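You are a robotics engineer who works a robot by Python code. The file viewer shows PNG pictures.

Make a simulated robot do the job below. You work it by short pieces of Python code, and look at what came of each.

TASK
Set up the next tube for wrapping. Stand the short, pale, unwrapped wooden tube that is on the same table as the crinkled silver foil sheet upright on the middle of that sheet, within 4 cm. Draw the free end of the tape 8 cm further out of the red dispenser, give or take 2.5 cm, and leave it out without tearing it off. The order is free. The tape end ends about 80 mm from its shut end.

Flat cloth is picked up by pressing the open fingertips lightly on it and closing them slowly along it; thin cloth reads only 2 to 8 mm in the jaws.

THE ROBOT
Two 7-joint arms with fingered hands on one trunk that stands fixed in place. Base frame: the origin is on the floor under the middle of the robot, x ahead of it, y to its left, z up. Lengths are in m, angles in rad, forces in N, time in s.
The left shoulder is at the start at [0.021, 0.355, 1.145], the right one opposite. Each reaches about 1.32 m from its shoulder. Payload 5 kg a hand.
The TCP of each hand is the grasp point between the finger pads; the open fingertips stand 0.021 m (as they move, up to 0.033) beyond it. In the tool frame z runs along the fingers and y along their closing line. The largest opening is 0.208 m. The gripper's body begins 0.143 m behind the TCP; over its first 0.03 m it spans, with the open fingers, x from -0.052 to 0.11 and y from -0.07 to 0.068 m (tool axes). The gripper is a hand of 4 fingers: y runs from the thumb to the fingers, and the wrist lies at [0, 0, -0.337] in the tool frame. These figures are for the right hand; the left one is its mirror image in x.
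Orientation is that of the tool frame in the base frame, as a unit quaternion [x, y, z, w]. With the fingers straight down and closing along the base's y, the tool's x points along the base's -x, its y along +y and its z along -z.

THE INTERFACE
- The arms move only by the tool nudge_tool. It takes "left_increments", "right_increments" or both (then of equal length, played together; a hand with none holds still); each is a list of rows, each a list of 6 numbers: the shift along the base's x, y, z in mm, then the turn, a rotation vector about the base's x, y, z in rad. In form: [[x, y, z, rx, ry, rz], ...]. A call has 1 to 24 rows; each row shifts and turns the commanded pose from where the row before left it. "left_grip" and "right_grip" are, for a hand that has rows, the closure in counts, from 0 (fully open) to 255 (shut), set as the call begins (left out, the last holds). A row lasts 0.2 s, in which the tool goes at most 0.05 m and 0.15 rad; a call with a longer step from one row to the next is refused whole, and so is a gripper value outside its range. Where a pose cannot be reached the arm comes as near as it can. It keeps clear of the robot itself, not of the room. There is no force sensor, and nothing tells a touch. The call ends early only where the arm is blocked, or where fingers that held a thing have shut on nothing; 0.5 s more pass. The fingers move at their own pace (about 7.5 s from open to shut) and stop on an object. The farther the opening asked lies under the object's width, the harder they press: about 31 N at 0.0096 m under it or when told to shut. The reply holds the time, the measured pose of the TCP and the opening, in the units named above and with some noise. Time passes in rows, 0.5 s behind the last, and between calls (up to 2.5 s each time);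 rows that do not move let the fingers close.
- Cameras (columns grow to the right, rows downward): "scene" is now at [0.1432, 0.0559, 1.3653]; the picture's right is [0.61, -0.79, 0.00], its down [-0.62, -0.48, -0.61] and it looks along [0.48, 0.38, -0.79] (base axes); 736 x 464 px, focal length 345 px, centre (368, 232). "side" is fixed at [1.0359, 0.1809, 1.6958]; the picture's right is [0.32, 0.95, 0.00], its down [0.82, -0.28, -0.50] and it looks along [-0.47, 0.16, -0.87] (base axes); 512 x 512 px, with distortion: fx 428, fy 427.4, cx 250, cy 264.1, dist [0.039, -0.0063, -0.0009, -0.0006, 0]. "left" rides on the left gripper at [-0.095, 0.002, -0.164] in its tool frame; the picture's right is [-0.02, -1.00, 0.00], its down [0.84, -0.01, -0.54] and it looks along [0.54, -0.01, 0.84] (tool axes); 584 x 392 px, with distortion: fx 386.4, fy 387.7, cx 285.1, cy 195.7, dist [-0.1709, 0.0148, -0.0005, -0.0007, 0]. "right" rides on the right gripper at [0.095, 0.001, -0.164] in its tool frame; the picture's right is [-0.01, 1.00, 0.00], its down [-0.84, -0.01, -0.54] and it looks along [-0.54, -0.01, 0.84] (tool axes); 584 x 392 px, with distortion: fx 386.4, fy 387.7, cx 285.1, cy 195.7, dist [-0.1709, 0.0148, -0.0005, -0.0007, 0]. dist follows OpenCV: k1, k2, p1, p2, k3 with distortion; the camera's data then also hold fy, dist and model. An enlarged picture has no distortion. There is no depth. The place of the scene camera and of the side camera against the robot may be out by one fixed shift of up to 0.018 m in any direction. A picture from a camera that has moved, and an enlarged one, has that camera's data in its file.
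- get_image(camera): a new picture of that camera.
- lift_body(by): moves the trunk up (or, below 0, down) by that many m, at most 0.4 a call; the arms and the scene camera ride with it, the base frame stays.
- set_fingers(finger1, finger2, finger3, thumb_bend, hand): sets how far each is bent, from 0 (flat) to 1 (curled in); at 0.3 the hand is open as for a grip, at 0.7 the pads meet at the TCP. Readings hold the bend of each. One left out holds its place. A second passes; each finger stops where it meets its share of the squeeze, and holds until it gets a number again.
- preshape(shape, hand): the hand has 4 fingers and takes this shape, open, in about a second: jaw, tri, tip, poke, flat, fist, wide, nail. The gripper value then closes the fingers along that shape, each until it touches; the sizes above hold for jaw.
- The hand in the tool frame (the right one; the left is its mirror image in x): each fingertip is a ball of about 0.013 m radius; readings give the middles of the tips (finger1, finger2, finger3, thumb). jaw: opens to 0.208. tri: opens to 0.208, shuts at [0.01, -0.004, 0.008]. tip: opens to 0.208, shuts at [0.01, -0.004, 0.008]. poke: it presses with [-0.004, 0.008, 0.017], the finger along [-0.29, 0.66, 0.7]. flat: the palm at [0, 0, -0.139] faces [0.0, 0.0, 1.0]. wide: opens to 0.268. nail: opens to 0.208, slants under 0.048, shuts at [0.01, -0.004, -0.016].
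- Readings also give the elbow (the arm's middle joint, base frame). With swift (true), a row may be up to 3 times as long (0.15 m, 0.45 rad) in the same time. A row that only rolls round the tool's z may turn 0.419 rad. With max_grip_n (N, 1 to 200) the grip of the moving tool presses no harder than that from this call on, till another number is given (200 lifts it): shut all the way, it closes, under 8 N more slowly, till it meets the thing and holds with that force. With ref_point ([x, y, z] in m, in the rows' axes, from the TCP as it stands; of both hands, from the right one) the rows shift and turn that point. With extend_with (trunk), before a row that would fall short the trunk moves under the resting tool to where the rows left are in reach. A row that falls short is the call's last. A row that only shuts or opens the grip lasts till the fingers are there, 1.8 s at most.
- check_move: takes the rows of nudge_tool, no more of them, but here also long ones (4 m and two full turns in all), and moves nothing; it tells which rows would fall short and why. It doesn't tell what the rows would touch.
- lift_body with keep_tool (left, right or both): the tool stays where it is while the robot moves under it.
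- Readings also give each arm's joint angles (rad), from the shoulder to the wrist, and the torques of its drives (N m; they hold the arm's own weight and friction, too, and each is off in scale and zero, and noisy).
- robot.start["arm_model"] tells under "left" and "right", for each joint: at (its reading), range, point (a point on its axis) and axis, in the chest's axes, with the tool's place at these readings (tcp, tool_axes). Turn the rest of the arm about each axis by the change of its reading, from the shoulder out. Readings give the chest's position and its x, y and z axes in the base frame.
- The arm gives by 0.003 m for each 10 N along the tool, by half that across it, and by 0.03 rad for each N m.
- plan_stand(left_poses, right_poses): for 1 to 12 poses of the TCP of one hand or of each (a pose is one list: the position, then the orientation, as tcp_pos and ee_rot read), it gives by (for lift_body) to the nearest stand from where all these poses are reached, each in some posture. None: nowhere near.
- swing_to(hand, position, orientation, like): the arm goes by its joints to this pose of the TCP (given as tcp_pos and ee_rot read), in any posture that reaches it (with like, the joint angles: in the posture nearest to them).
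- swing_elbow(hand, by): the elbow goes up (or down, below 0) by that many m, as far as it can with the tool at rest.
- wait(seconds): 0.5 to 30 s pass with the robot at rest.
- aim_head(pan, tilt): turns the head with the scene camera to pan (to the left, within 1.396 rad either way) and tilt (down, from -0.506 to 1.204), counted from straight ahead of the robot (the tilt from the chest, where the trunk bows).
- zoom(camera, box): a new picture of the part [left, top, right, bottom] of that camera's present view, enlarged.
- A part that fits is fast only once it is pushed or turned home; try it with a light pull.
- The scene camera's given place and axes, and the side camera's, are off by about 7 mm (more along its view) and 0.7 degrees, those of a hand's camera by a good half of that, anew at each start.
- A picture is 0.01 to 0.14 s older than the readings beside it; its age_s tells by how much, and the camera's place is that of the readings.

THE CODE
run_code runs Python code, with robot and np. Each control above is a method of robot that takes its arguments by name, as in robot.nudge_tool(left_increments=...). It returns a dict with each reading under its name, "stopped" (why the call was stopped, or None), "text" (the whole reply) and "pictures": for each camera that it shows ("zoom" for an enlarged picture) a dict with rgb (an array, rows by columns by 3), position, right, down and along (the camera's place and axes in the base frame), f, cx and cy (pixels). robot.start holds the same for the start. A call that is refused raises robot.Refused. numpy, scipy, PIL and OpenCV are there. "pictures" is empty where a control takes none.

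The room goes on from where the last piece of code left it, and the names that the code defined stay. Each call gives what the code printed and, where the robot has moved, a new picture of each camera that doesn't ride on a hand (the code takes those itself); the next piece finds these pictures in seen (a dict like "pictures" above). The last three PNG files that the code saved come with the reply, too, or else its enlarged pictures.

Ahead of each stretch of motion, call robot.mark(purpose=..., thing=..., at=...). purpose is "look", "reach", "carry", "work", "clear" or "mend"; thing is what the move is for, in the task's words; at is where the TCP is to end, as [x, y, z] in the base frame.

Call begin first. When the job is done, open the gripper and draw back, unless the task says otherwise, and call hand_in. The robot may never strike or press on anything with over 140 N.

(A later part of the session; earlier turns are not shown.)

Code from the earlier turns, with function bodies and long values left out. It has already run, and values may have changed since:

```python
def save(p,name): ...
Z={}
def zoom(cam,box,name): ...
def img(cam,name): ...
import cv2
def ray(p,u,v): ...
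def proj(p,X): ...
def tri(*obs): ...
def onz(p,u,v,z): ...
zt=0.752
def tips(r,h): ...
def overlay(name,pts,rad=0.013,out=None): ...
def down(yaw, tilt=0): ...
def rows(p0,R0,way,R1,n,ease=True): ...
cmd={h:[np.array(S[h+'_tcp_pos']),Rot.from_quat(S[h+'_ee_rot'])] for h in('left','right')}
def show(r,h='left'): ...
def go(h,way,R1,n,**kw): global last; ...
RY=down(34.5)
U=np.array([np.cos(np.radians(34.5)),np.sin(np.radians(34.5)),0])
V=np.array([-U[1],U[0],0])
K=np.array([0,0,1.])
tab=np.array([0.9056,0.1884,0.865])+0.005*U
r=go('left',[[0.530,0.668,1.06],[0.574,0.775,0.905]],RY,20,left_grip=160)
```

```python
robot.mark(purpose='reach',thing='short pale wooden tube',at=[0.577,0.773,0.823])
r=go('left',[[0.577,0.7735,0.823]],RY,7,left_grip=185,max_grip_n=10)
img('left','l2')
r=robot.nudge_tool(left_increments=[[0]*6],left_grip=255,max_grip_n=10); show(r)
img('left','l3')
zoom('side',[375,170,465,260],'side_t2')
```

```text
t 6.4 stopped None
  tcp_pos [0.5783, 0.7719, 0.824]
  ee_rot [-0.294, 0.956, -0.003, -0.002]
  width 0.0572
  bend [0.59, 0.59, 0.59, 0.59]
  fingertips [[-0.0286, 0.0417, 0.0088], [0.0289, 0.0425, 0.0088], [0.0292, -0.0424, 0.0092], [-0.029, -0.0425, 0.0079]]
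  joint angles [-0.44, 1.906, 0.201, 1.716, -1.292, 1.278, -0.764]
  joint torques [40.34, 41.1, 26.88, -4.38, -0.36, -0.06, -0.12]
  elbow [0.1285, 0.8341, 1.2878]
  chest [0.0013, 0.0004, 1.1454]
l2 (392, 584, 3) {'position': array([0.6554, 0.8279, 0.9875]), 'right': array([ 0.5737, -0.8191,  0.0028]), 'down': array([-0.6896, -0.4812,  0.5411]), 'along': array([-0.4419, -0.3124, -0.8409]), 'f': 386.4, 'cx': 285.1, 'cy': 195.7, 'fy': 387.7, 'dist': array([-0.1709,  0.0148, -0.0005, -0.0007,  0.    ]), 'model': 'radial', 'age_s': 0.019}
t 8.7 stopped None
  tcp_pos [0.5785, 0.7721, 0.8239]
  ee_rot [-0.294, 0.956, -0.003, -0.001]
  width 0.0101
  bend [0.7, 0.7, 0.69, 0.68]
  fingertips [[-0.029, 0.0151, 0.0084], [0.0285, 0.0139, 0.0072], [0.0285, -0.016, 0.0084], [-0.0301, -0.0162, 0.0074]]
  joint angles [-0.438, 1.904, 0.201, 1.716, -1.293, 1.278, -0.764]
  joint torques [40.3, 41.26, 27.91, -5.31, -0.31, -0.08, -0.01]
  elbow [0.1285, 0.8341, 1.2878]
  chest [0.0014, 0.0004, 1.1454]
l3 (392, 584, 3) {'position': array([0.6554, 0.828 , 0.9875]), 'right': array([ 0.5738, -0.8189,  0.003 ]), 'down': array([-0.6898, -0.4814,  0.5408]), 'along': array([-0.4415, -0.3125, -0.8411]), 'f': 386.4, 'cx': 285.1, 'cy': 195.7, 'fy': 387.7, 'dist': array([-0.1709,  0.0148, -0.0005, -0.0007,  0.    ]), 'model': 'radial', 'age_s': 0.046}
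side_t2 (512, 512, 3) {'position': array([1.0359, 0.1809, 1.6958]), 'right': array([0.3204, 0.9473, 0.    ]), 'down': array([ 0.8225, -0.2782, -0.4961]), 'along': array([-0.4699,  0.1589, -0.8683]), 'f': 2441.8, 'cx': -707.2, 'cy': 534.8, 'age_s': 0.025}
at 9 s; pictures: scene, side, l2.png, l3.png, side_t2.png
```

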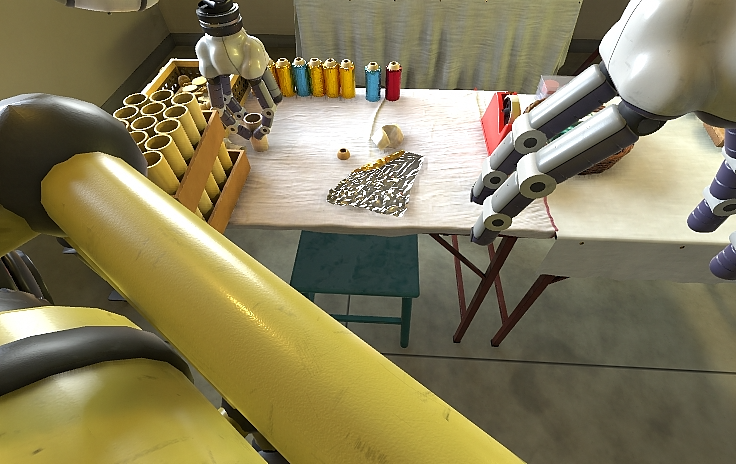

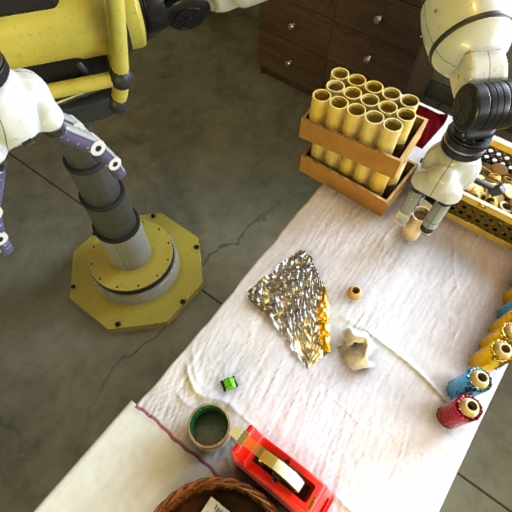

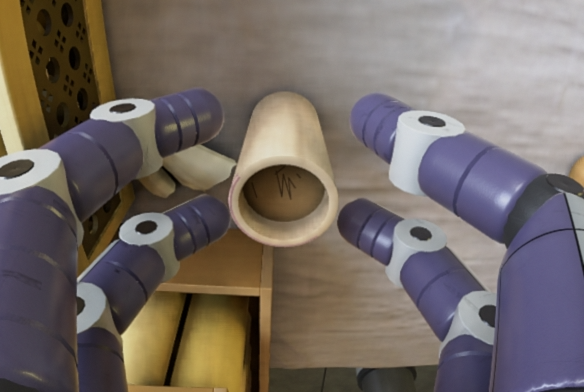

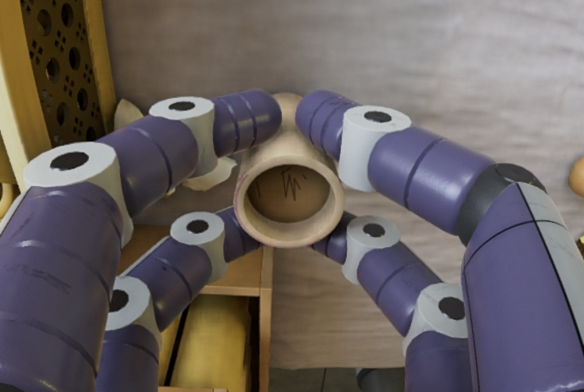

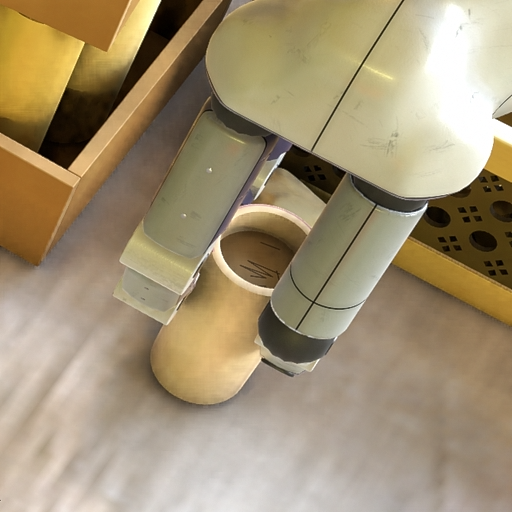

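```python
print('top by hand camera',tri(('l1',289.5,125),('l2',283.5,201)))
robot.mark(purpose='carry',thing='short pale wooden tube',at=[0.666,0.422,0.826])
r=go('left',[[0.578,0.771,0.85],[0.586,0.745,0.885]],RY,6)
img('left','l4')
zoom('side',[375,170,465,260],'side_t3')
```

```text
top by hand camera (array([0.5765, 0.7727, 0.8423]), array([0.0002, 0.0002]))
t 10.4 stopped None
  tcp_pos [0.5866, 0.7451, 0.8858]
  ee_rot [-0.294, 0.956, -0.003, -0.001]
  width 0.0091
  bend [0.7, 0.7, 0.69, 0.68]
  fingertips [[-0.029, 0.0151, 0.0084], [0.0285, 0.0139, 0.0072], [0.0285, -0.016, 0.0084], [-0.0301, -0.0162, 0.0074]]
  joint angles [-0.394, 1.957, 0.246, 1.731, -1.237, 1.347, -0.728]
  joint torques [41.53, 41.63, 28.55, -6.67, -0.49, -0.21, 0.01]
  elbow [0.1318, 0.8214, 1.315]
  chest [0.0014, 0.0005, 1.1451]
l4 (392, 584, 3) {'position': array([0.6656, 0.7998, 1.0493]), 'right': array([ 0.5741, -0.8188,  0.0027]), 'down': array([-0.6897, -0.4817,  0.5406]), 'along': array([-0.4414, -0.3122, -0.8413]), 'f': 386.4, 'cx': 285.1, 'cy': 195.7, 'fy': 387.7, 'dist': array([-0.1709,  0.0148, -0.0005, -0.0007,  0.    ]), 'model': 'radial', 'age_s': 0.042}
side_t3 (512, 512, 3) {'position': array([1.0359, 0.1809, 1.6958]), 'right': array([0.3204, 0.9473, 0.    ]), 'down': array([ 0.8225, -0.2782, -0.4961]), 'along': array([-0.4699,  0.1589, -0.8683]), 'f': 2441.8, 'cx': -707.2, 'cy': 534.8, 'age_s': 0.02}
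at 10 s; pictures: scene, side, l4.png, side_t3.png
```

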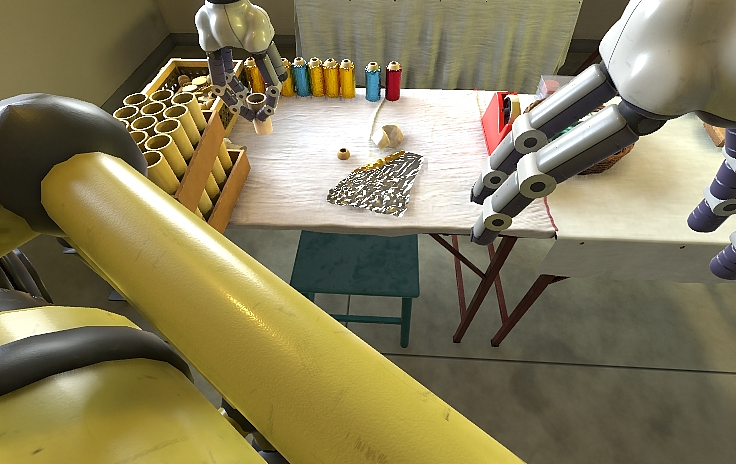

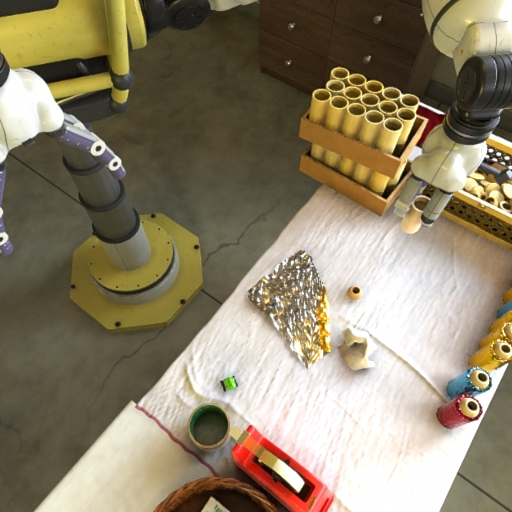

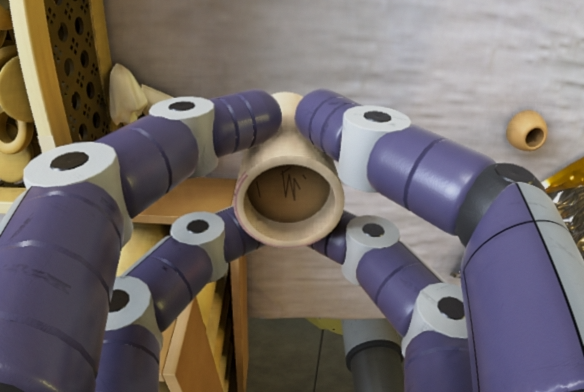

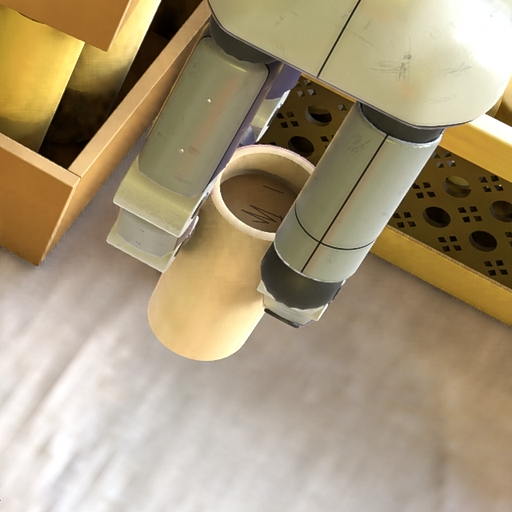

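```python
way=[[0.61,0.62,0.895],[0.655,0.46,0.878],[0.666,0.424,0.84]]
print(robot.check_move(left_increments=rows(*cmd['left'],way,RY,14)+[[0,0,-16,0,0,0],[0,0,100,0,0,0],[-80,120,60,0,0,0]])['text'])
r=go('left',way,RY,14)
img('left','l5')
zoom('side',[235,235,385,385],'side_f1')
zoom('scene',[310,110,440,240],'scene_f1')
```

```text
every row is in reach
left fingertips at the last pose, as now bent (base frame): [[0.603, 0.572, 0.977], [0.556, 0.538, 0.978], [0.573, 0.513, 0.977], [0.622, 0.547, 0.977]]
t 13.7 stopped None
  tcp_pos [0.6677, 0.4218, 0.8398]
  ee_rot [-0.294, 0.956, 0.0, -0.001]
  width 0.0091
  bend [0.7, 0.7, 0.69, 0.68]
  fingertips [[-0.029, 0.0151, 0.0084], [0.0285, 0.0139, 0.0072], [0.0285, -0.016, 0.0084], [-0.0301, -0.0162, 0.0074]]
  joint angles [-0.827, 2.414, 0.599, 1.843, -1.107, 1.072, -0.248]
  joint torques [57.76, 13.55, 23.02, -7.84, -0.39, -0.08, 0.03]
  elbow [0.3341, 0.6836, 1.3865]
  chest [0.0013, 0.0004, 1.145]
l5 (392, 584, 3) {'position': array([0.7459, 0.478 , 1.0038]), 'right': array([ 0.5727, -0.8198,  0.0012]), 'down': array([-0.6894, -0.4809,  0.5418]), 'along': array([-0.4435, -0.3112, -0.8405]), 'f': 386.4, 'cx': 285.1, 'cy': 195.7, 'fy': 387.7, 'dist': array([-0.1709,  0.0148, -0.0005, -0.0007,  0.    ]), 'model': 'radial', 'age_s': 0.033}
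side_f1 (512, 512, 3) {'position': array([1.0359, 0.1809, 1.6958]), 'right': array([0.3204, 0.9473, 0.    ]), 'down': array([ 0.8225, -0.2782, -0.4961]), 'along': array([-0.4699,  0.1589, -0.8683]), 'f': 1461.9, 'cx': 51.7, 'cy': 99.3, 'age_s': 0.045}
scene_f1 (464, 736, 3) {'position': array([0.1431, 0.0559, 1.3649]), 'right': array([ 0.614 , -0.7893,  0.    ]), 'down': array([-0.6227, -0.4844, -0.6146]), 'along': array([ 0.4851,  0.3773, -0.7889]), 'f': 1231.1, 'cx': 343.0, 'cy': 435.4, 'age_s': 0.035}
at 14 s; pictures: scene, side, l5.png, side_f1.png, scene_f1.png
```

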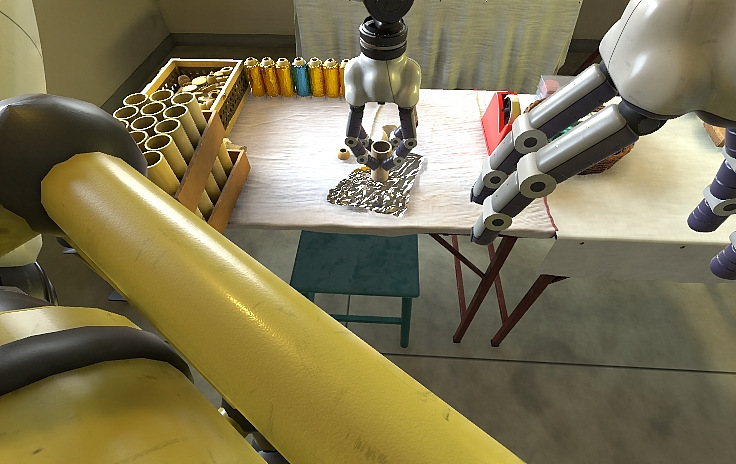

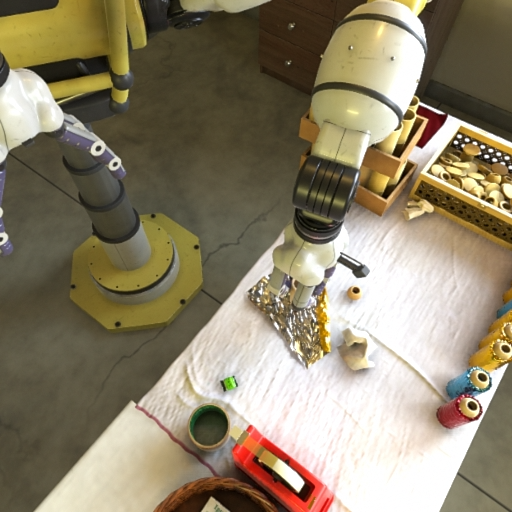

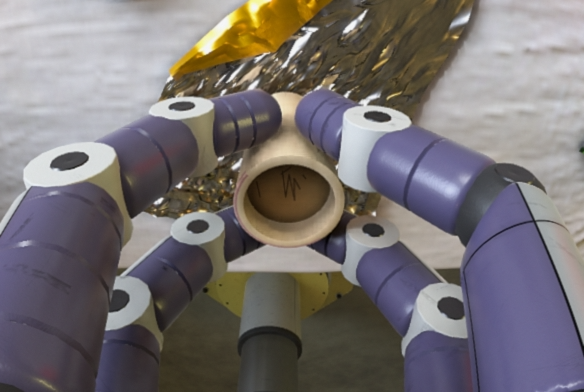

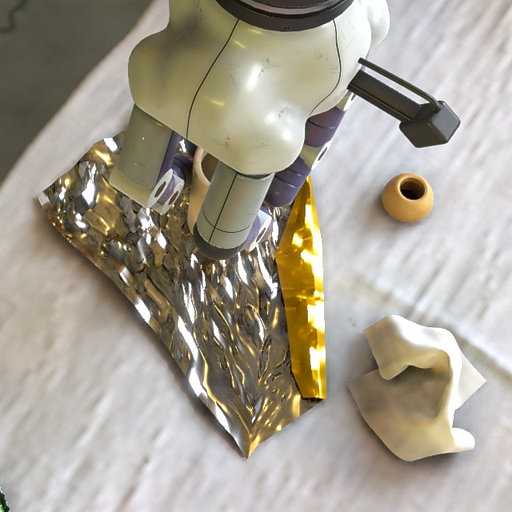

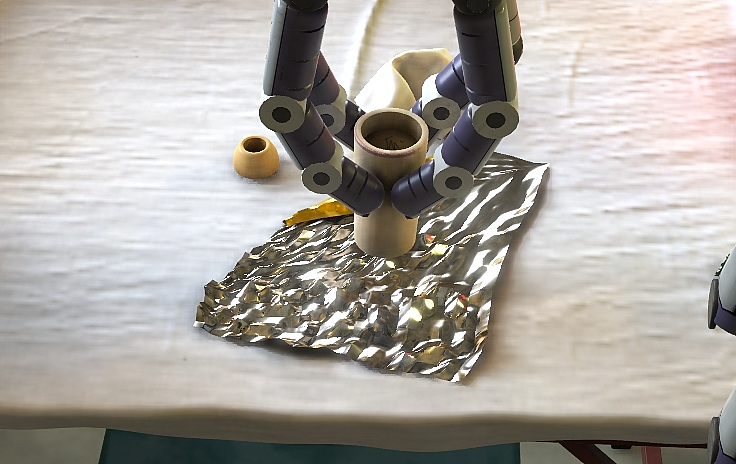

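```python
print(onz('l5',169,74,.757),onz('l5',377,216,.755), onz('side_foil',307,174,.757),onz('side_foil',36,196,.755))
r=go('left',[[0.666,0.425,0.824]],RY,5)
img('left','l6')
zoom('scene',[310,110,440,240],'scene_f2')
def shift(a,b,box):
    l,t,r_,b_=box; A=cv2.cvtColor(Z[a]['rgb'].astype(np.uint8),cv2.COLOR_RGB2GRAY)[t:b_,l:r_].astype(np.float32);B=cv2.cvtColor(Z[b]['rgb'].astype(np.uint8),cv2.COLOR_RGB2GRAY)[t:b_,l:r_].astype(np.float32)
    return cv2.phaseCorrelate(A,B,cv2.createHanningWindow(A.shape[::-1],cv2.CV_32F))
print(shift('l5','l6',(235,150,345,255)),shift('l3','l5',(235,150,345,255)))
print(shift('scene_f1','scene_f2',(350,100,435,185)),shift('scene_f1','scene_f2',(255,85,315,160)))
```

```text
[0.6494 0.5022 0.757 ] [0.641  0.3143 0.755 ] [0.6452 0.5067 0.757 ] [0.5985 0.317  0.755 ]
t 15.0 stopped None
  tcp_pos [0.6677, 0.4243, 0.8263]
  ee_rot [-0.294, 0.956, -0.003, -0.002]
  width 0.0091
  bend [0.7, 0.7, 0.69, 0.68]
  fingertips [[-0.029, 0.0151, 0.0084], [0.0285, 0.0139, 0.0072], [0.0285, -0.016, 0.0084], [-0.0301, -0.0162, 0.0074]]
  joint angles [-0.845, 2.416, 0.59, 1.847, -1.119, 1.047, -0.243]
  joint torques [57.88, 12.86, 23.27, -7.81, -0.53, -0.34, 0.1]
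  elbow [0.3384, 0.6782, 1.3864]
  chest [0.0011, -0.0004, 1.1452]
l6 (392, 584, 3) {'position': array([0.7457, 0.4779, 0.9895]), 'right': array([ 0.5744, -0.8186,  0.0021]), 'down': array([-0.6877, -0.4811,  0.5437]), 'along': array([-0.4441, -0.3137, -0.8393]), 'f': 386.4, 'cx': 285.1, 'cy': 195.7, 'fy': 387.7, 'dist': array([-0.1709,  0.0148, -0.0005, -0.0007,  0.    ]), 'model': 'radial', 'age_s': 0.033}
scene_f2 (464, 736, 3) {'position': array([0.1432, 0.0559, 1.3646]), 'right': array([ 0.614 , -0.7893,  0.    ]), 'down': array([-0.6228, -0.4844, -0.6144]), 'along': array([ 0.485 ,  0.3772, -0.789 ]), 'f': 1231.1, 'cx': 343.0, 'cy': 435.4, 'age_s': 0.035}
((0.03476434291307129, 0.03885293811275403), 0.9267476075961266) ((-0.06326840878742956, 0.16890783171349), 0.9275939305623372)
((-0.9392026404644938, 17.61365335339568), 0.7105275413136424) ((0.4969300662853158, 19.894053015249714), 0.47270587073432074)
at 15 s; pictures: scene, side, l6.png, scene_f2.png
```

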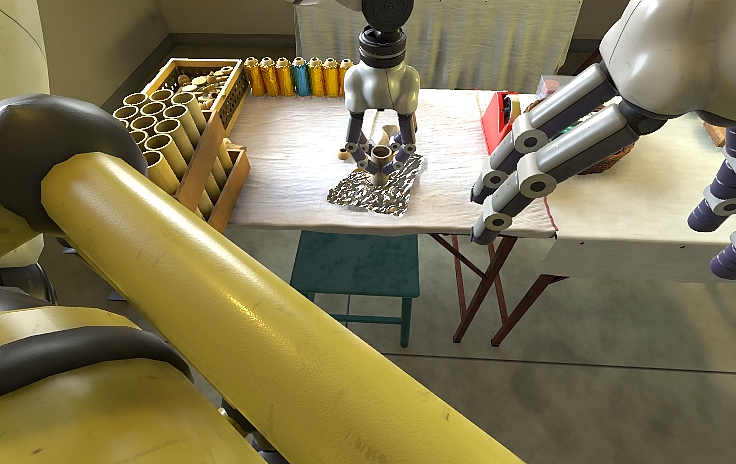

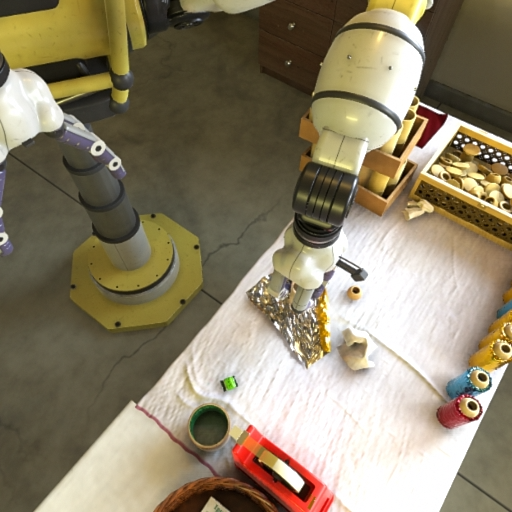

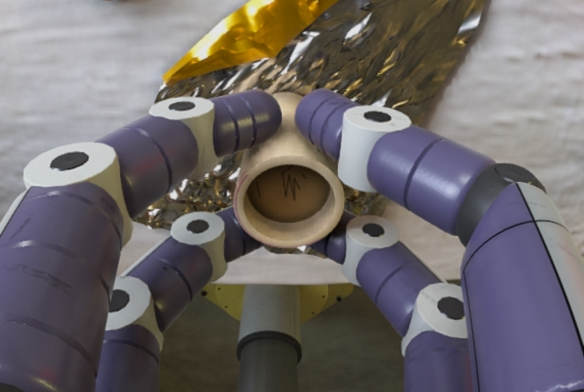

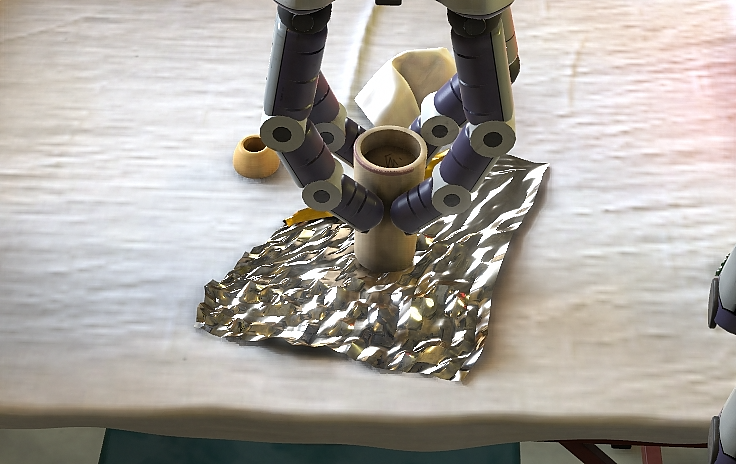

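```python
r=go('left',[[0.666,0.425,0.8225]],RY,1)
img('left','l7'); print(shift('l6','l7',(235,150,345,255)))
robot.mark(purpose='clear',thing='short pale wooden tube',at=[0.56,0.55,1.05])
r=robot.nudge_tool(left_increments=[[0]*6],left_grip=165); show(r)
img('left','l8'); print(shift('l7','l8',(235,150,345,255)))
zoom('scene',[310,110,440,240],'scene_f3')
```

```text
t 15.7 stopped None
  tcp_pos [0.6659, 0.4238, 0.8228]
  ee_rot [-0.294, 0.956, -0.004, -0.001]
  width 0.0091
  bend [0.7, 0.7, 0.69, 0.68]
  fingertips [[-0.029, 0.0151, 0.0084], [0.0285, 0.0139, 0.0072], [0.0285, -0.016, 0.0084], [-0.0301, -0.0162, 0.0074]]
  joint angles [-0.845, 2.414, 0.588, 1.848, -1.122, 1.044, -0.243]
  joint torques [57.16, 13.15, 22.69, -7.7, -0.48, -0.16, 0.04]
  elbow [0.3367, 0.6801, 1.3805]
  chest [0.001, -0.0004, 1.1452]
l7 (392, 584, 3) {'position': array([0.7449, 0.4795, 0.9878]), 'right': array([ 0.575 , -0.8181,  0.0051]), 'down': array([-0.6898, -0.4815,  0.5406]), 'along': array([-0.4398, -0.3144, -0.8412]), 'f': 386.4, 'cx': 285.1, 'cy': 195.7, 'fy': 387.7, 'dist': array([-0.1709,  0.0148, -0.0005, -0.0007,  0.    ]), 'model': 'radial', 'age_s': 0.044}
((-0.029810184559686093, 0.20338686833209607), 0.9517119997813378)
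t 16.6 stopped None
  tcp_pos [0.6659, 0.4238, 0.8229]
  ee_rot [-0.294, 0.956, -0.003, -0.001]
  width 0.0741
  bend [0.56, 0.56, 0.56, 0.56]
  fingertips [[-0.0296, 0.0496, 0.0079], [0.0291, 0.05, 0.0087], [0.0285, -0.05, 0.0082], [-0.0303, -0.0502, 0.0079]]
  joint angles [-0.845, 2.414, 0.588, 1.848, -1.122, 1.044, -0.243]
  joint torques [56.59, 12.93, 24.39, -7.99, -0.41, -0.19, 0.05]
  elbow [0.3367, 0.6801, 1.3805]
  chest [0.0011, -0.0004, 1.1451]
l8 (392, 584, 3) {'position': array([0.745 , 0.4795, 0.9878]), 'right': array([ 0.5752, -0.818 ,  0.0047]), 'down': array([-0.6894, -0.4817,  0.5409]), 'along': array([-0.4403, -0.3144, -0.841 ]), 'f': 386.4, 'cx': 285.1, 'cy': 195.7, 'fy': 387.7, 'dist': array([-0.1709,  0.0148, -0.0005, -0.0007,  0.    ]), 'model': 'radial', 'age_s': 0.025}
((0.3512289875679997, -0.8380823966973168), 0.8384945963635857)
scene_f3 (464, 736, 3) {'position': array([0.1432, 0.0559, 1.3646]), 'right': array([ 0.614 , -0.7893,  0.    ]), 'down': array([-0.6228, -0.4844, -0.6144]), 'along': array([ 0.485 ,  0.3772, -0.789 ]), 'f': 1231.1, 'cx': 343.0, 'cy': 435.4, 'age_s': 0.027}
at 17 s; pictures: scene, side, l7.png, l8.png, scene_f3.png
```

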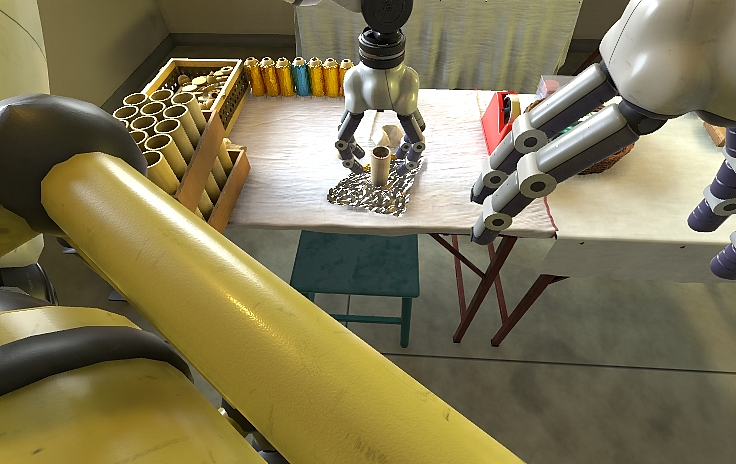

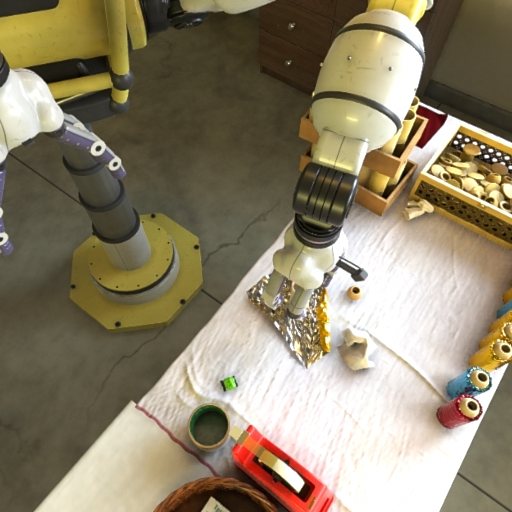

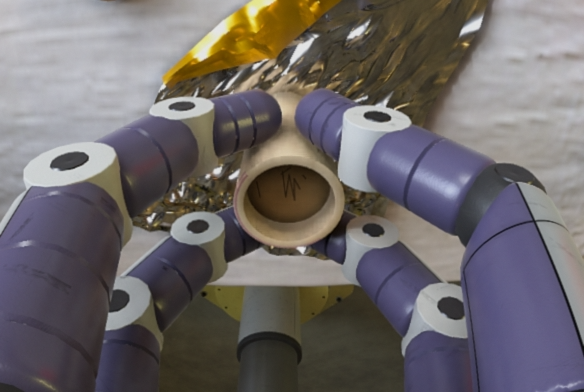

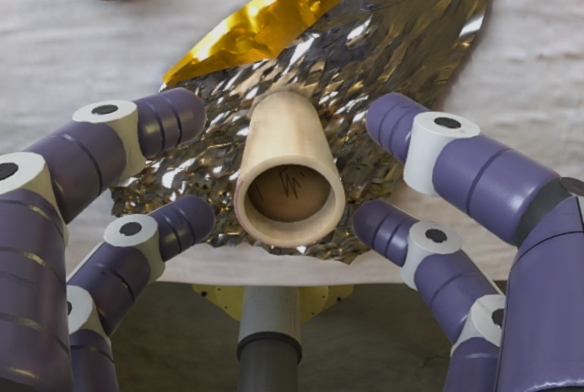

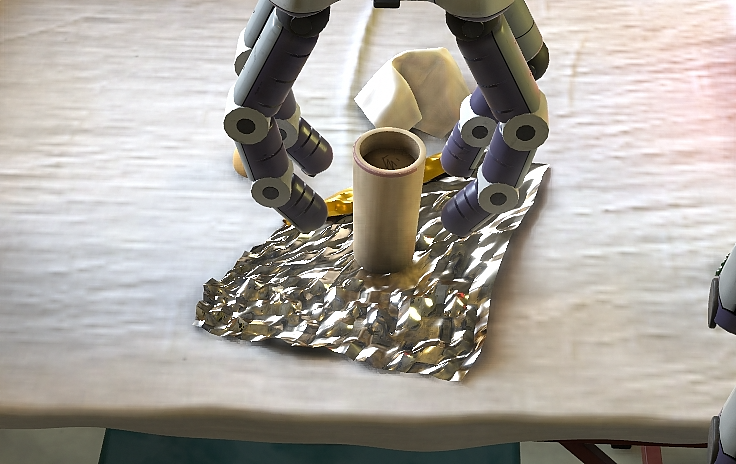

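```python
r=go('left',[[0.665,0.426,0.885],[0.635,0.465,0.98],[0.56,0.55,1.05]],RY,12)
RT=down(34.5,16)
grasp=tab-RT.apply([-0.029,0,0.008]); hover=grasp+0.035*K-0.025*U
way=[[0.70,0.075,1.02],hover]
c=robot.check_move(right_increments=rows(*cmd['right'],way,RT,24))['text']; print(c,grasp,hover)
assert c.startswith('every row')
robot.mark(purpose='reach',thing='free end of the tape',at=list(map(float,grasp)))
r=go('right',way,RT,24,right_grip=195)
img('right','r1')
zoom('side',[180,362,340,512],'side_d1')
zoom('right',[205,120,365,280],'r1z')
```

```text
t 19.5 stopped None
  tcp_pos [0.5605, 0.5482, 1.0496]
  ee_rot [-0.293, 0.956, -0.006, 0.0]
  width 0.0739
  bend [0.56, 0.56, 0.56, 0.56]
  fingertips [[-0.0296, 0.0496, 0.0079], [0.0291, 0.05, 0.0087], [0.0285, -0.05, 0.0082], [-0.0292, -0.0484, 0.0084]]
  joint angles [-0.353, 2.115, 0.541, 1.922, -1.044, 1.503, -0.396]
  joint torques [40.29, 30.33, 25.5, -10.94, -0.56, -0.18, 0.08]
  elbow [0.1502, 0.7797, 1.3949]
  chest [0.0007, -0.0006, 1.1462]
every row is in reach
right fingertips at the last pose, as now bent (base frame): [[0.777, 0.24, 0.884], [0.823, 0.271, 0.9], [0.955, 0.08, 0.9], [0.909, 0.048, 0.885]] [0.8849 0.1742 0.8647] [0.8643 0.16   0.8997]
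t 24.7 stopped None
  tcp_pos [0.8647, 0.1582, 0.9008]
  ee_rot [-0.296, 0.945, 0.044, 0.129]
  width 0.05
  bend [0.61, 0.61, 0.61, 0.6]
  fingertips [[0.0291, 0.0371, 0.0079], [-0.0287, 0.0372, 0.0076], [-0.0296, -0.037, 0.0082], [0.029, -0.0369, 0.008]]
  joint angles [1.698, -0.07, -1.613, 0.977, -1.552, 1.349, 2.021]
  joint torques [69.3, 1.35, 26.52, -4.47, -0.51, -0.84, 0.59]
  elbow [0.5211, -0.2835, 1.2087]
  chest [0.0005, -0.0003, 1.1466]
r1 (392, 584, 3) {'position': array([0.7527, 0.0828, 1.0333]), 'right': array([-0.5597,  0.8287,  0.0099]), 'down': array([0.5564, 0.3668, 0.7456]), 'along': array([ 0.6143,  0.4227, -0.6664]), 'f': 386.4, 'cx': 285.1, 'cy': 195.7, 'fy': 387.7, 'dist': array([-0.1709,  0.0148, -0.0005, -0.0007,  0.    ]), 'model': 'radial', 'age_s': 0.044}
side_d1 (512, 512, 3) {'position': array([1.0359, 0.1809, 1.6958]), 'right': array([0.3204, 0.9473, 0.    ]), 'down': array([ 0.8225, -0.2782, -0.4961]), 'along': array([-0.4699,  0.1589, -0.8683]), 'f': 1373.5, 'cx': 223.9, 'cy': -295.2, 'age_s': 0.033}
r1z (391, 584, 3) {'position': array([0.7527, 0.0828, 1.0333]), 'right': array([-0.5597,  0.8287,  0.0099]), 'down': array([0.5564, 0.3668, 0.7456]), 'along': array([ 0.6143,  0.4227, -0.6664]), 'f': 934.2, 'cx': 292.1, 'cy': 184.8, 'age_s': 0.044}
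at 25 s; pictures: scene, side, r1.png, side_d1.png, r1z.png
```

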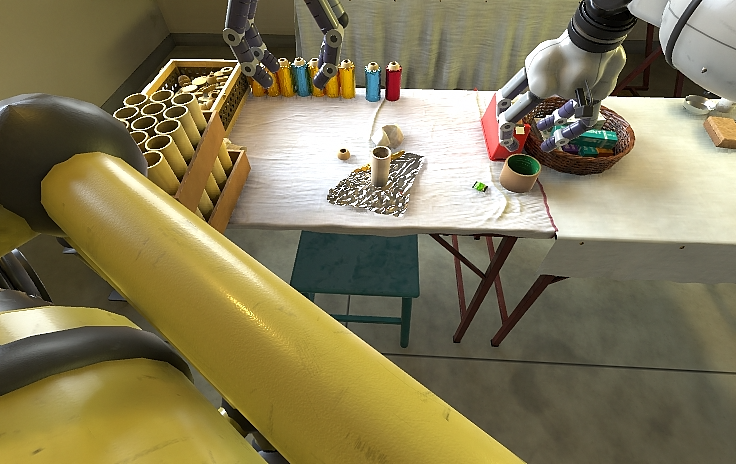

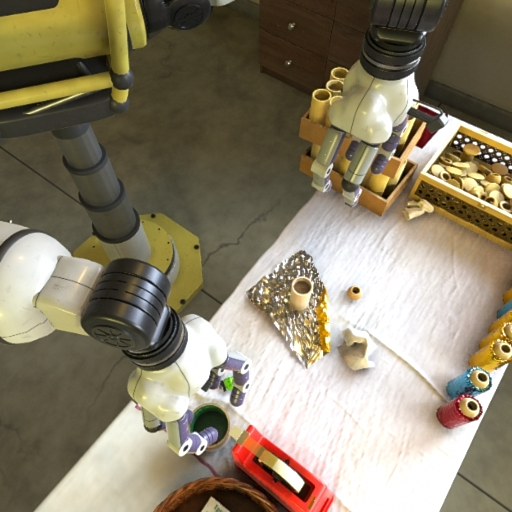

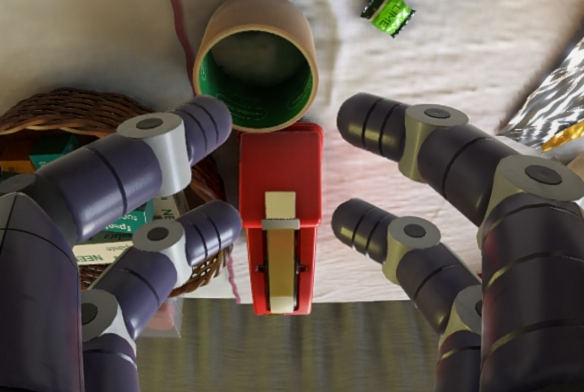

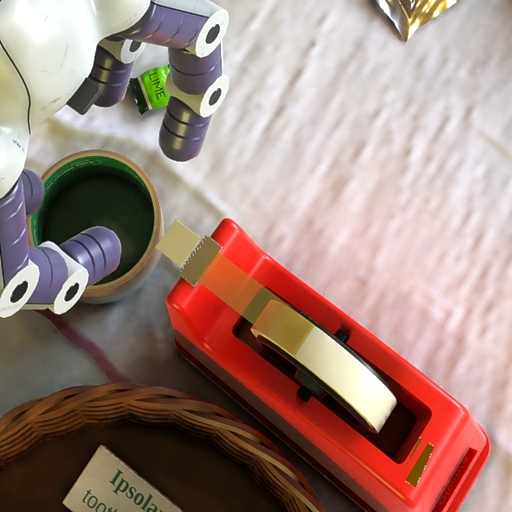

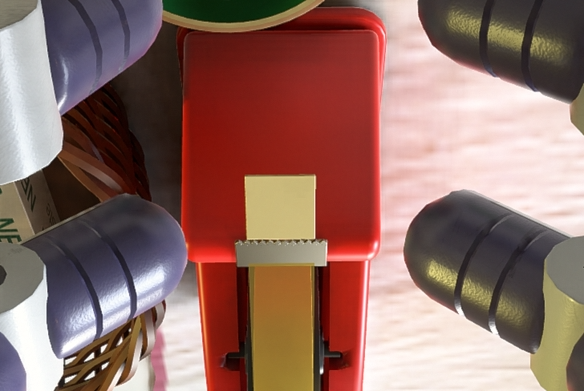

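```python
T=tips(r,'right'); print(T)
zoom('side',[190,385,270,465],'side_d1z'); overlay('side_d1z',T,.0105)
zoom('scene',[485,100,565,180],'scene_d1z'); overlay('scene_d1z',T,.0105)
overlay('r1z',T,.0105,'r1zo')
def uvz(X): return np.array([X@U,X@V,X[2]])
for n,a,b in [('tab L',(169,129),(316,175)),('tab R',(116,205),(245,176)),('blade L',(252,171),(327,239)),('blade R',(180,273),(235,240)),('bb L',(293,204),(327,265)),('bb R',(221,307),(237,266))]:
    X,e=tri(('side_tab',*a),('r1z',*b)); print(n,X,uvz(X),e)
print(proj('side_d1z',T),proj('r1z',T),proj('scene_d1z',T))
```

```text
[[0.8222 0.1739 0.8856]
 [0.8678 0.2057 0.9015]
 [0.911  0.1454 0.9006]
 [0.8646 0.1133 0.885 ]]
side_d1z (512, 512, 3) {'position': array([1.0359, 0.1809, 1.6958]), 'right': array([0.3204, 0.9473, 0.    ]), 'down': array([ 0.8225, -0.2782, -0.4961]), 'along': array([-0.4699,  0.1589, -0.8683]), 'f': 2749.8, 'cx': 383.7, 'cy': -773.9, 'age_s': 0.033}
scene_d1z (464, 736, 3) {'position': array([0.1431, 0.0561, 1.3658]), 'right': array([ 0.614 , -0.7893,  0.0001]), 'down': array([-0.6227, -0.4845, -0.6144]), 'along': array([ 0.485 ,  0.3771, -0.789 ]), 'f': 2000.6, 'cx': -542.6, 'cy': 765.6, 'age_s': 0.023}
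tab L [0.9007 0.1955 0.8642] [ 0.8531 -0.349   0.8642] [0.0025 0.0025]
tab R [0.9116 0.18   0.8642] [ 0.8532 -0.368   0.8642] [0.0026 0.0026]
blade L [0.9155 0.2095 0.8702] [ 0.8731 -0.3458  0.8702] [0.0026 0.0026]
blade R [0.9298 0.1885 0.8704] [ 0.873  -0.3713  0.8704] [0.0029 0.0029]
bb L [0.9245 0.2158 0.871 ] [ 0.8841 -0.3458  0.871 ] [0.0024 0.0024]
bb R [0.9389 0.1946 0.8712] [ 0.884  -0.3714  0.8712] [0.0028 0.0028]
[[126.6293   7.427 ]
 [275.6042 111.9986]
 [111.2782 341.8618]
 [-39.0055 221.6053]] [[474.9958 -12.9539]
 [452.3159 232.9355]
 [124.3862 238.3151]
 [ 91.0939  -7.4657]] [[318.3051 274.0666]
 [301.9905 149.3731]
 [495.0737 155.7746]
 [517.3645 281.7881]]
at 25 s; pictures: side_d1z.png, scene_d1z.png, r1zo.png
```

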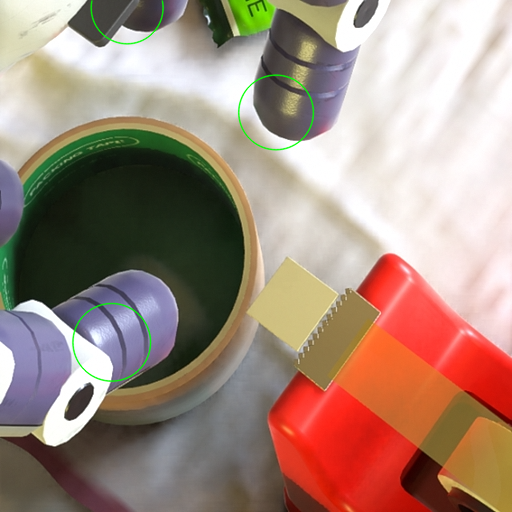

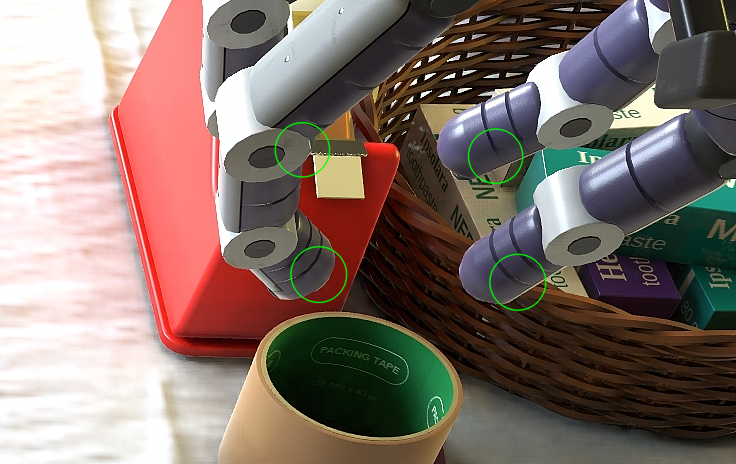

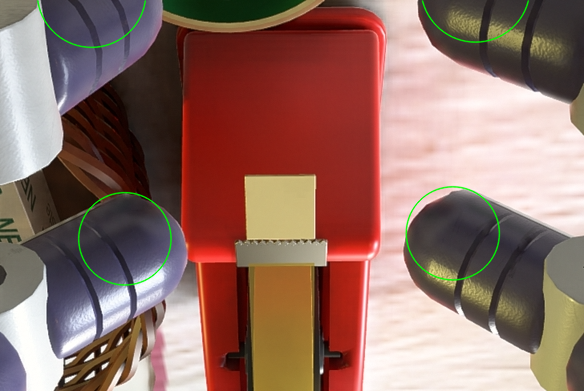

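```python
f2,e2=tri(('side_d1z',296,100),('r1z',455,243)); f3,e3=tri(('side_d1z',137,311),('r1z',136,246))
print(uvz(f2),e2,uvz(T[1])); print(uvz(f3),e3,uvz(T[2]))
tL=tri(('side_d1z',288,257),('r1z',316,175))[0]; tR=tri(('side_d1z',247,314),('r1z',245,176))[0]
print('tab end',uvz((tL+tR)/2),'mid tips',uvz((f2+f3)/2),'delta',uvz((tL+tR-f2-f3)/2))
print('tabR - f3 (side+hand)',uvz(tR-f3))
f3s=tri(('side_d1z',137,311),('scene_d1z',467,150))[0]; tRs=tri(('side_d1z',247,314),('scene_d1z',364,198))[0]
print('tabR - f3 (side+scene)',uvz(tRs-f3s), uvz(tRs), uvz(tri(('side_d1z',296,365),('scene_d1z',368,155))[0]))
zoom('right',[250,180,314,244],'r1zz')
zoom('scene',[505,115,541,141],'scene_tabzz')
```

```text
[ 0.8347 -0.3187  0.9023] [0.0025 0.0025] [ 0.8317 -0.322   0.9015]
[ 0.8334 -0.3897  0.9035] [0.0036 0.0036] [ 0.8332 -0.3962  0.9006]
tab end [ 0.8534 -0.3585  0.864 ] mid tips [ 0.834  -0.3542  0.9029] delta [ 0.0194 -0.0043 -0.0389]
tabR - f3 (side+hand) [ 0.02    0.0216 -0.0394]
tabR - f3 (side+scene) [ 0.0199  0.0211 -0.0379] [ 0.8541 -0.3647  0.8641] [ 0.874  -0.3679  0.8709]
r1zz (391, 584, 3) {'position': array([0.7527, 0.0828, 1.0333]), 'right': array([-0.5597,  0.8287,  0.0099]), 'down': array([0.5564, 0.3668, 0.7456]), 'along': array([ 0.6143,  0.4227, -0.6664]), 'f': 2359.7, 'cx': 311.0, 'cy': 95.8, 'age_s': 0.044}
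scene_tabzz (464, 736, 3) {'position': array([0.1431, 0.0561, 1.3658]), 'right': array([ 0.614 , -0.7893,  0.0001]), 'down': array([-0.6227, -0.4845, -0.6144]), 'along': array([ 0.485 ,  0.3771, -0.789 ]), 'f': 5518.8, 'cx': -2112.0, 'cy': 1896.0, 'age_s': 0.023}
at 25 s; pictures: r1zz.png, scene_tabzz.png
```

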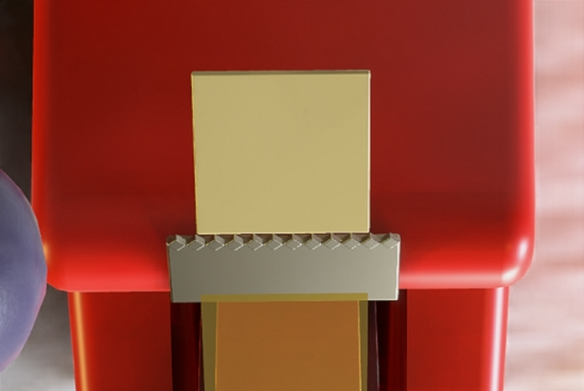

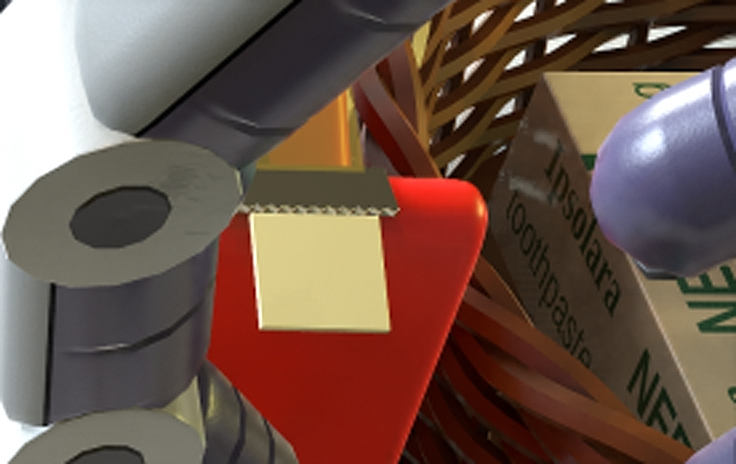

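```python
def onv(p,u,v,vv):
    o,d=ray(p,u,v); return o+d*(vv-o@V)/(d@V)
im=Z['r1zz']['rgb'].astype(float)[:,:,1]
def edges(im,y,x0,x1):
    row=im[y-1:y+2,x0:x1].mean(0); th=(np.median(row[len(row)//2-30:len(row)//2+30])+row[:5].mean())/2
    i=np.where(row>th)[0]; a,b=i[0],i[-1]
    return x0+a-(row[a]-th)/(row[a]-row[a-1]),x0+b+(row[b]-th)/(row[b]-row[b+1])
ys=np.arange(82,226,4); E=np.array([edges(im,y,175,390) for y in ys]); pw=np.polyfit(ys,E[:,1]-E[:,0],1); pc=np.polyfit(ys,E.mean(1),1)
Q=[]
for y in (75,232):
    o,d=ray('r1zz',np.polyval(pc,y),y); Q.append(o+d/(d@Z['r1zz']['along'])*0.019*Z['r1zz']['f']/np.polyval(pw,y)); print(uvz(Q[-1]))
d=uvz(Q[1]-Q[0]); print(d,np.degrees(np.arctan2(d[2],d[0])))
print('root',uvz(tri(('side_tab',239,179),('r1zz',370,233))[0]),uvz(tri(('side_tab',169,129),('r1zz',370,75))[0]))
print('tape at roll',uvz(tri(('side_tab',425,343),('r1',294,297))[0]), uvz(tri(('side_disp',313,323),('r1',294,297))[0]))
zoom('right',[225,205,340,320],'r1disp')
zoom('side',[222,415,312,505],'side_roll')
```

```text
[ 0.8521 -0.3612  0.8651]
[ 0.8698 -0.3613  0.8722]
[ 0.0177 -0.      0.0072] 22.015175011802203
root [ 0.872  -0.349   0.8712] [ 0.8531 -0.3491  0.8647]
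tape at roll [ 0.9237 -0.3523  0.9029] [ 0.9479 -0.3494  0.8909]
r1disp (391, 584, 3) {'position': array([0.7527, 0.0828, 1.0333]), 'right': array([-0.5597,  0.8287,  0.0099]), 'down': array([0.5564, 0.3668, 0.7456]), 'along': array([ 0.6143,  0.4227, -0.6664]), 'f': 1287.5, 'cx': 300.6, 'cy': -31.0, 'age_s': 0.044}
side_roll (512, 512, 3) {'position': array([1.0359, 0.1809, 1.6958]), 'right': array([0.3204, 0.9473, 0.    ]), 'down': array([ 0.8225, -0.2782, -0.4961]), 'along': array([-0.4699,  0.1589, -0.8683]), 'f': 2444.0, 'cx': 159.0, 'cy': -855.6, 'age_s': 0.033}
at 25 s; pictures: r1disp.png, side_roll.png
```

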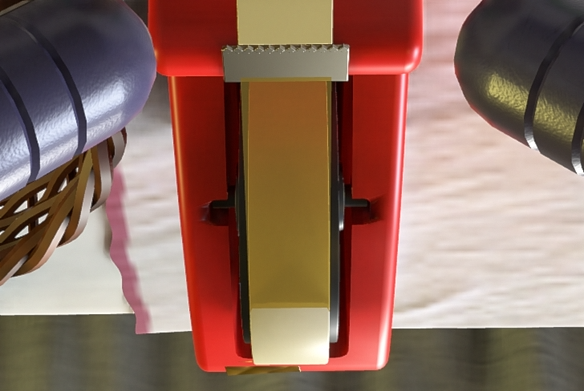

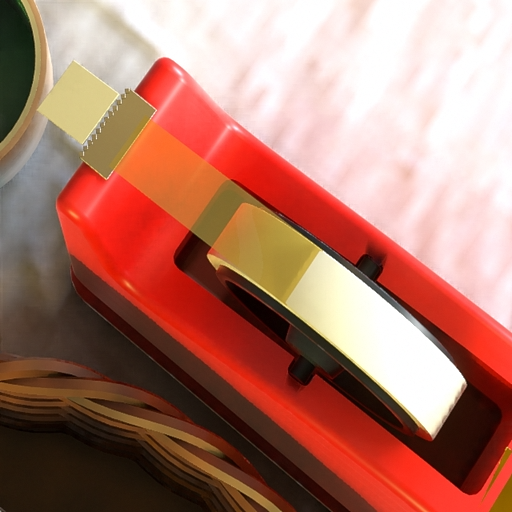

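```python
p=cmd['right'][0]; g=p+0.026*U-0.0043*V-0.0365*K
robot.mark(purpose='reach',thing='free end of the tape',at=list(map(float,g)))
r=go('right',[p+0.010*U-0.003*V-0.022*K,g],RT,6,right_grip=214)
zoom('side',[200,395,280,475],'side_d2z')
zoom('scene',[495,105,555,165],'scene_d2z')
zoom('right',[235,175,335,275],'r2z')
```

```text
t 26.3 stopped None
  tcp_pos [0.889, 0.1684, 0.8652]
  ee_rot [-0.296, 0.945, 0.044, 0.129]
  width 0.0316
  bend [0.64, 0.64, 0.64, 0.64]
  fingertips [[0.0286, 0.0294, 0.0081], [-0.0288, 0.0287, 0.0083], [-0.0289, -0.0294, 0.0083], [0.029, -0.029, 0.0092]]
  joint angles [1.653, -0.129, -1.625, 0.846, -1.564, 1.316, 1.951]
  joint torques [69.1, -0.21, 24.65, -2.31, -0.34, -0.9, 0.74]
  elbow [0.5221, -0.2528, 1.1847]
  chest [0.0004, -0.0005, 1.1467]
side_d2z (512, 512, 3) {'position': array([1.0359, 0.1809, 1.6958]), 'right': array([0.3204, 0.9473, 0.    ]), 'down': array([ 0.8225, -0.2782, -0.4961]), 'along': array([-0.4699,  0.1589, -0.8683]), 'f': 2749.8, 'cx': 319.7, 'cy': -837.1, 'age_s': 0.029}
scene_d2z (464, 736, 3) {'position': array([0.1431, 0.0559, 1.3659]), 'right': array([ 0.6139, -0.7893,  0.0001]), 'down': array([-0.6227, -0.4844, -0.6145]), 'along': array([ 0.4851,  0.3772, -0.7889]), 'f': 2667.4, 'cx': -846.1, 'cy': 982.1, 'age_s': 0.052}
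r2z (391, 584, 3) {'position': array([0.7755, 0.093 , 0.9956]), 'right': array([-0.5581,  0.8297,  0.0116]), 'down': array([0.5559, 0.3634, 0.7476]), 'along': array([ 0.6161,  0.4237, -0.664 ]), 'f': 1503.2, 'cx': 292.1, 'cy': 80.4, 'age_s': 0.04}
at 26 s; pictures: scene, side, side_d2z.png, scene_d2z.png, r2z.png
```

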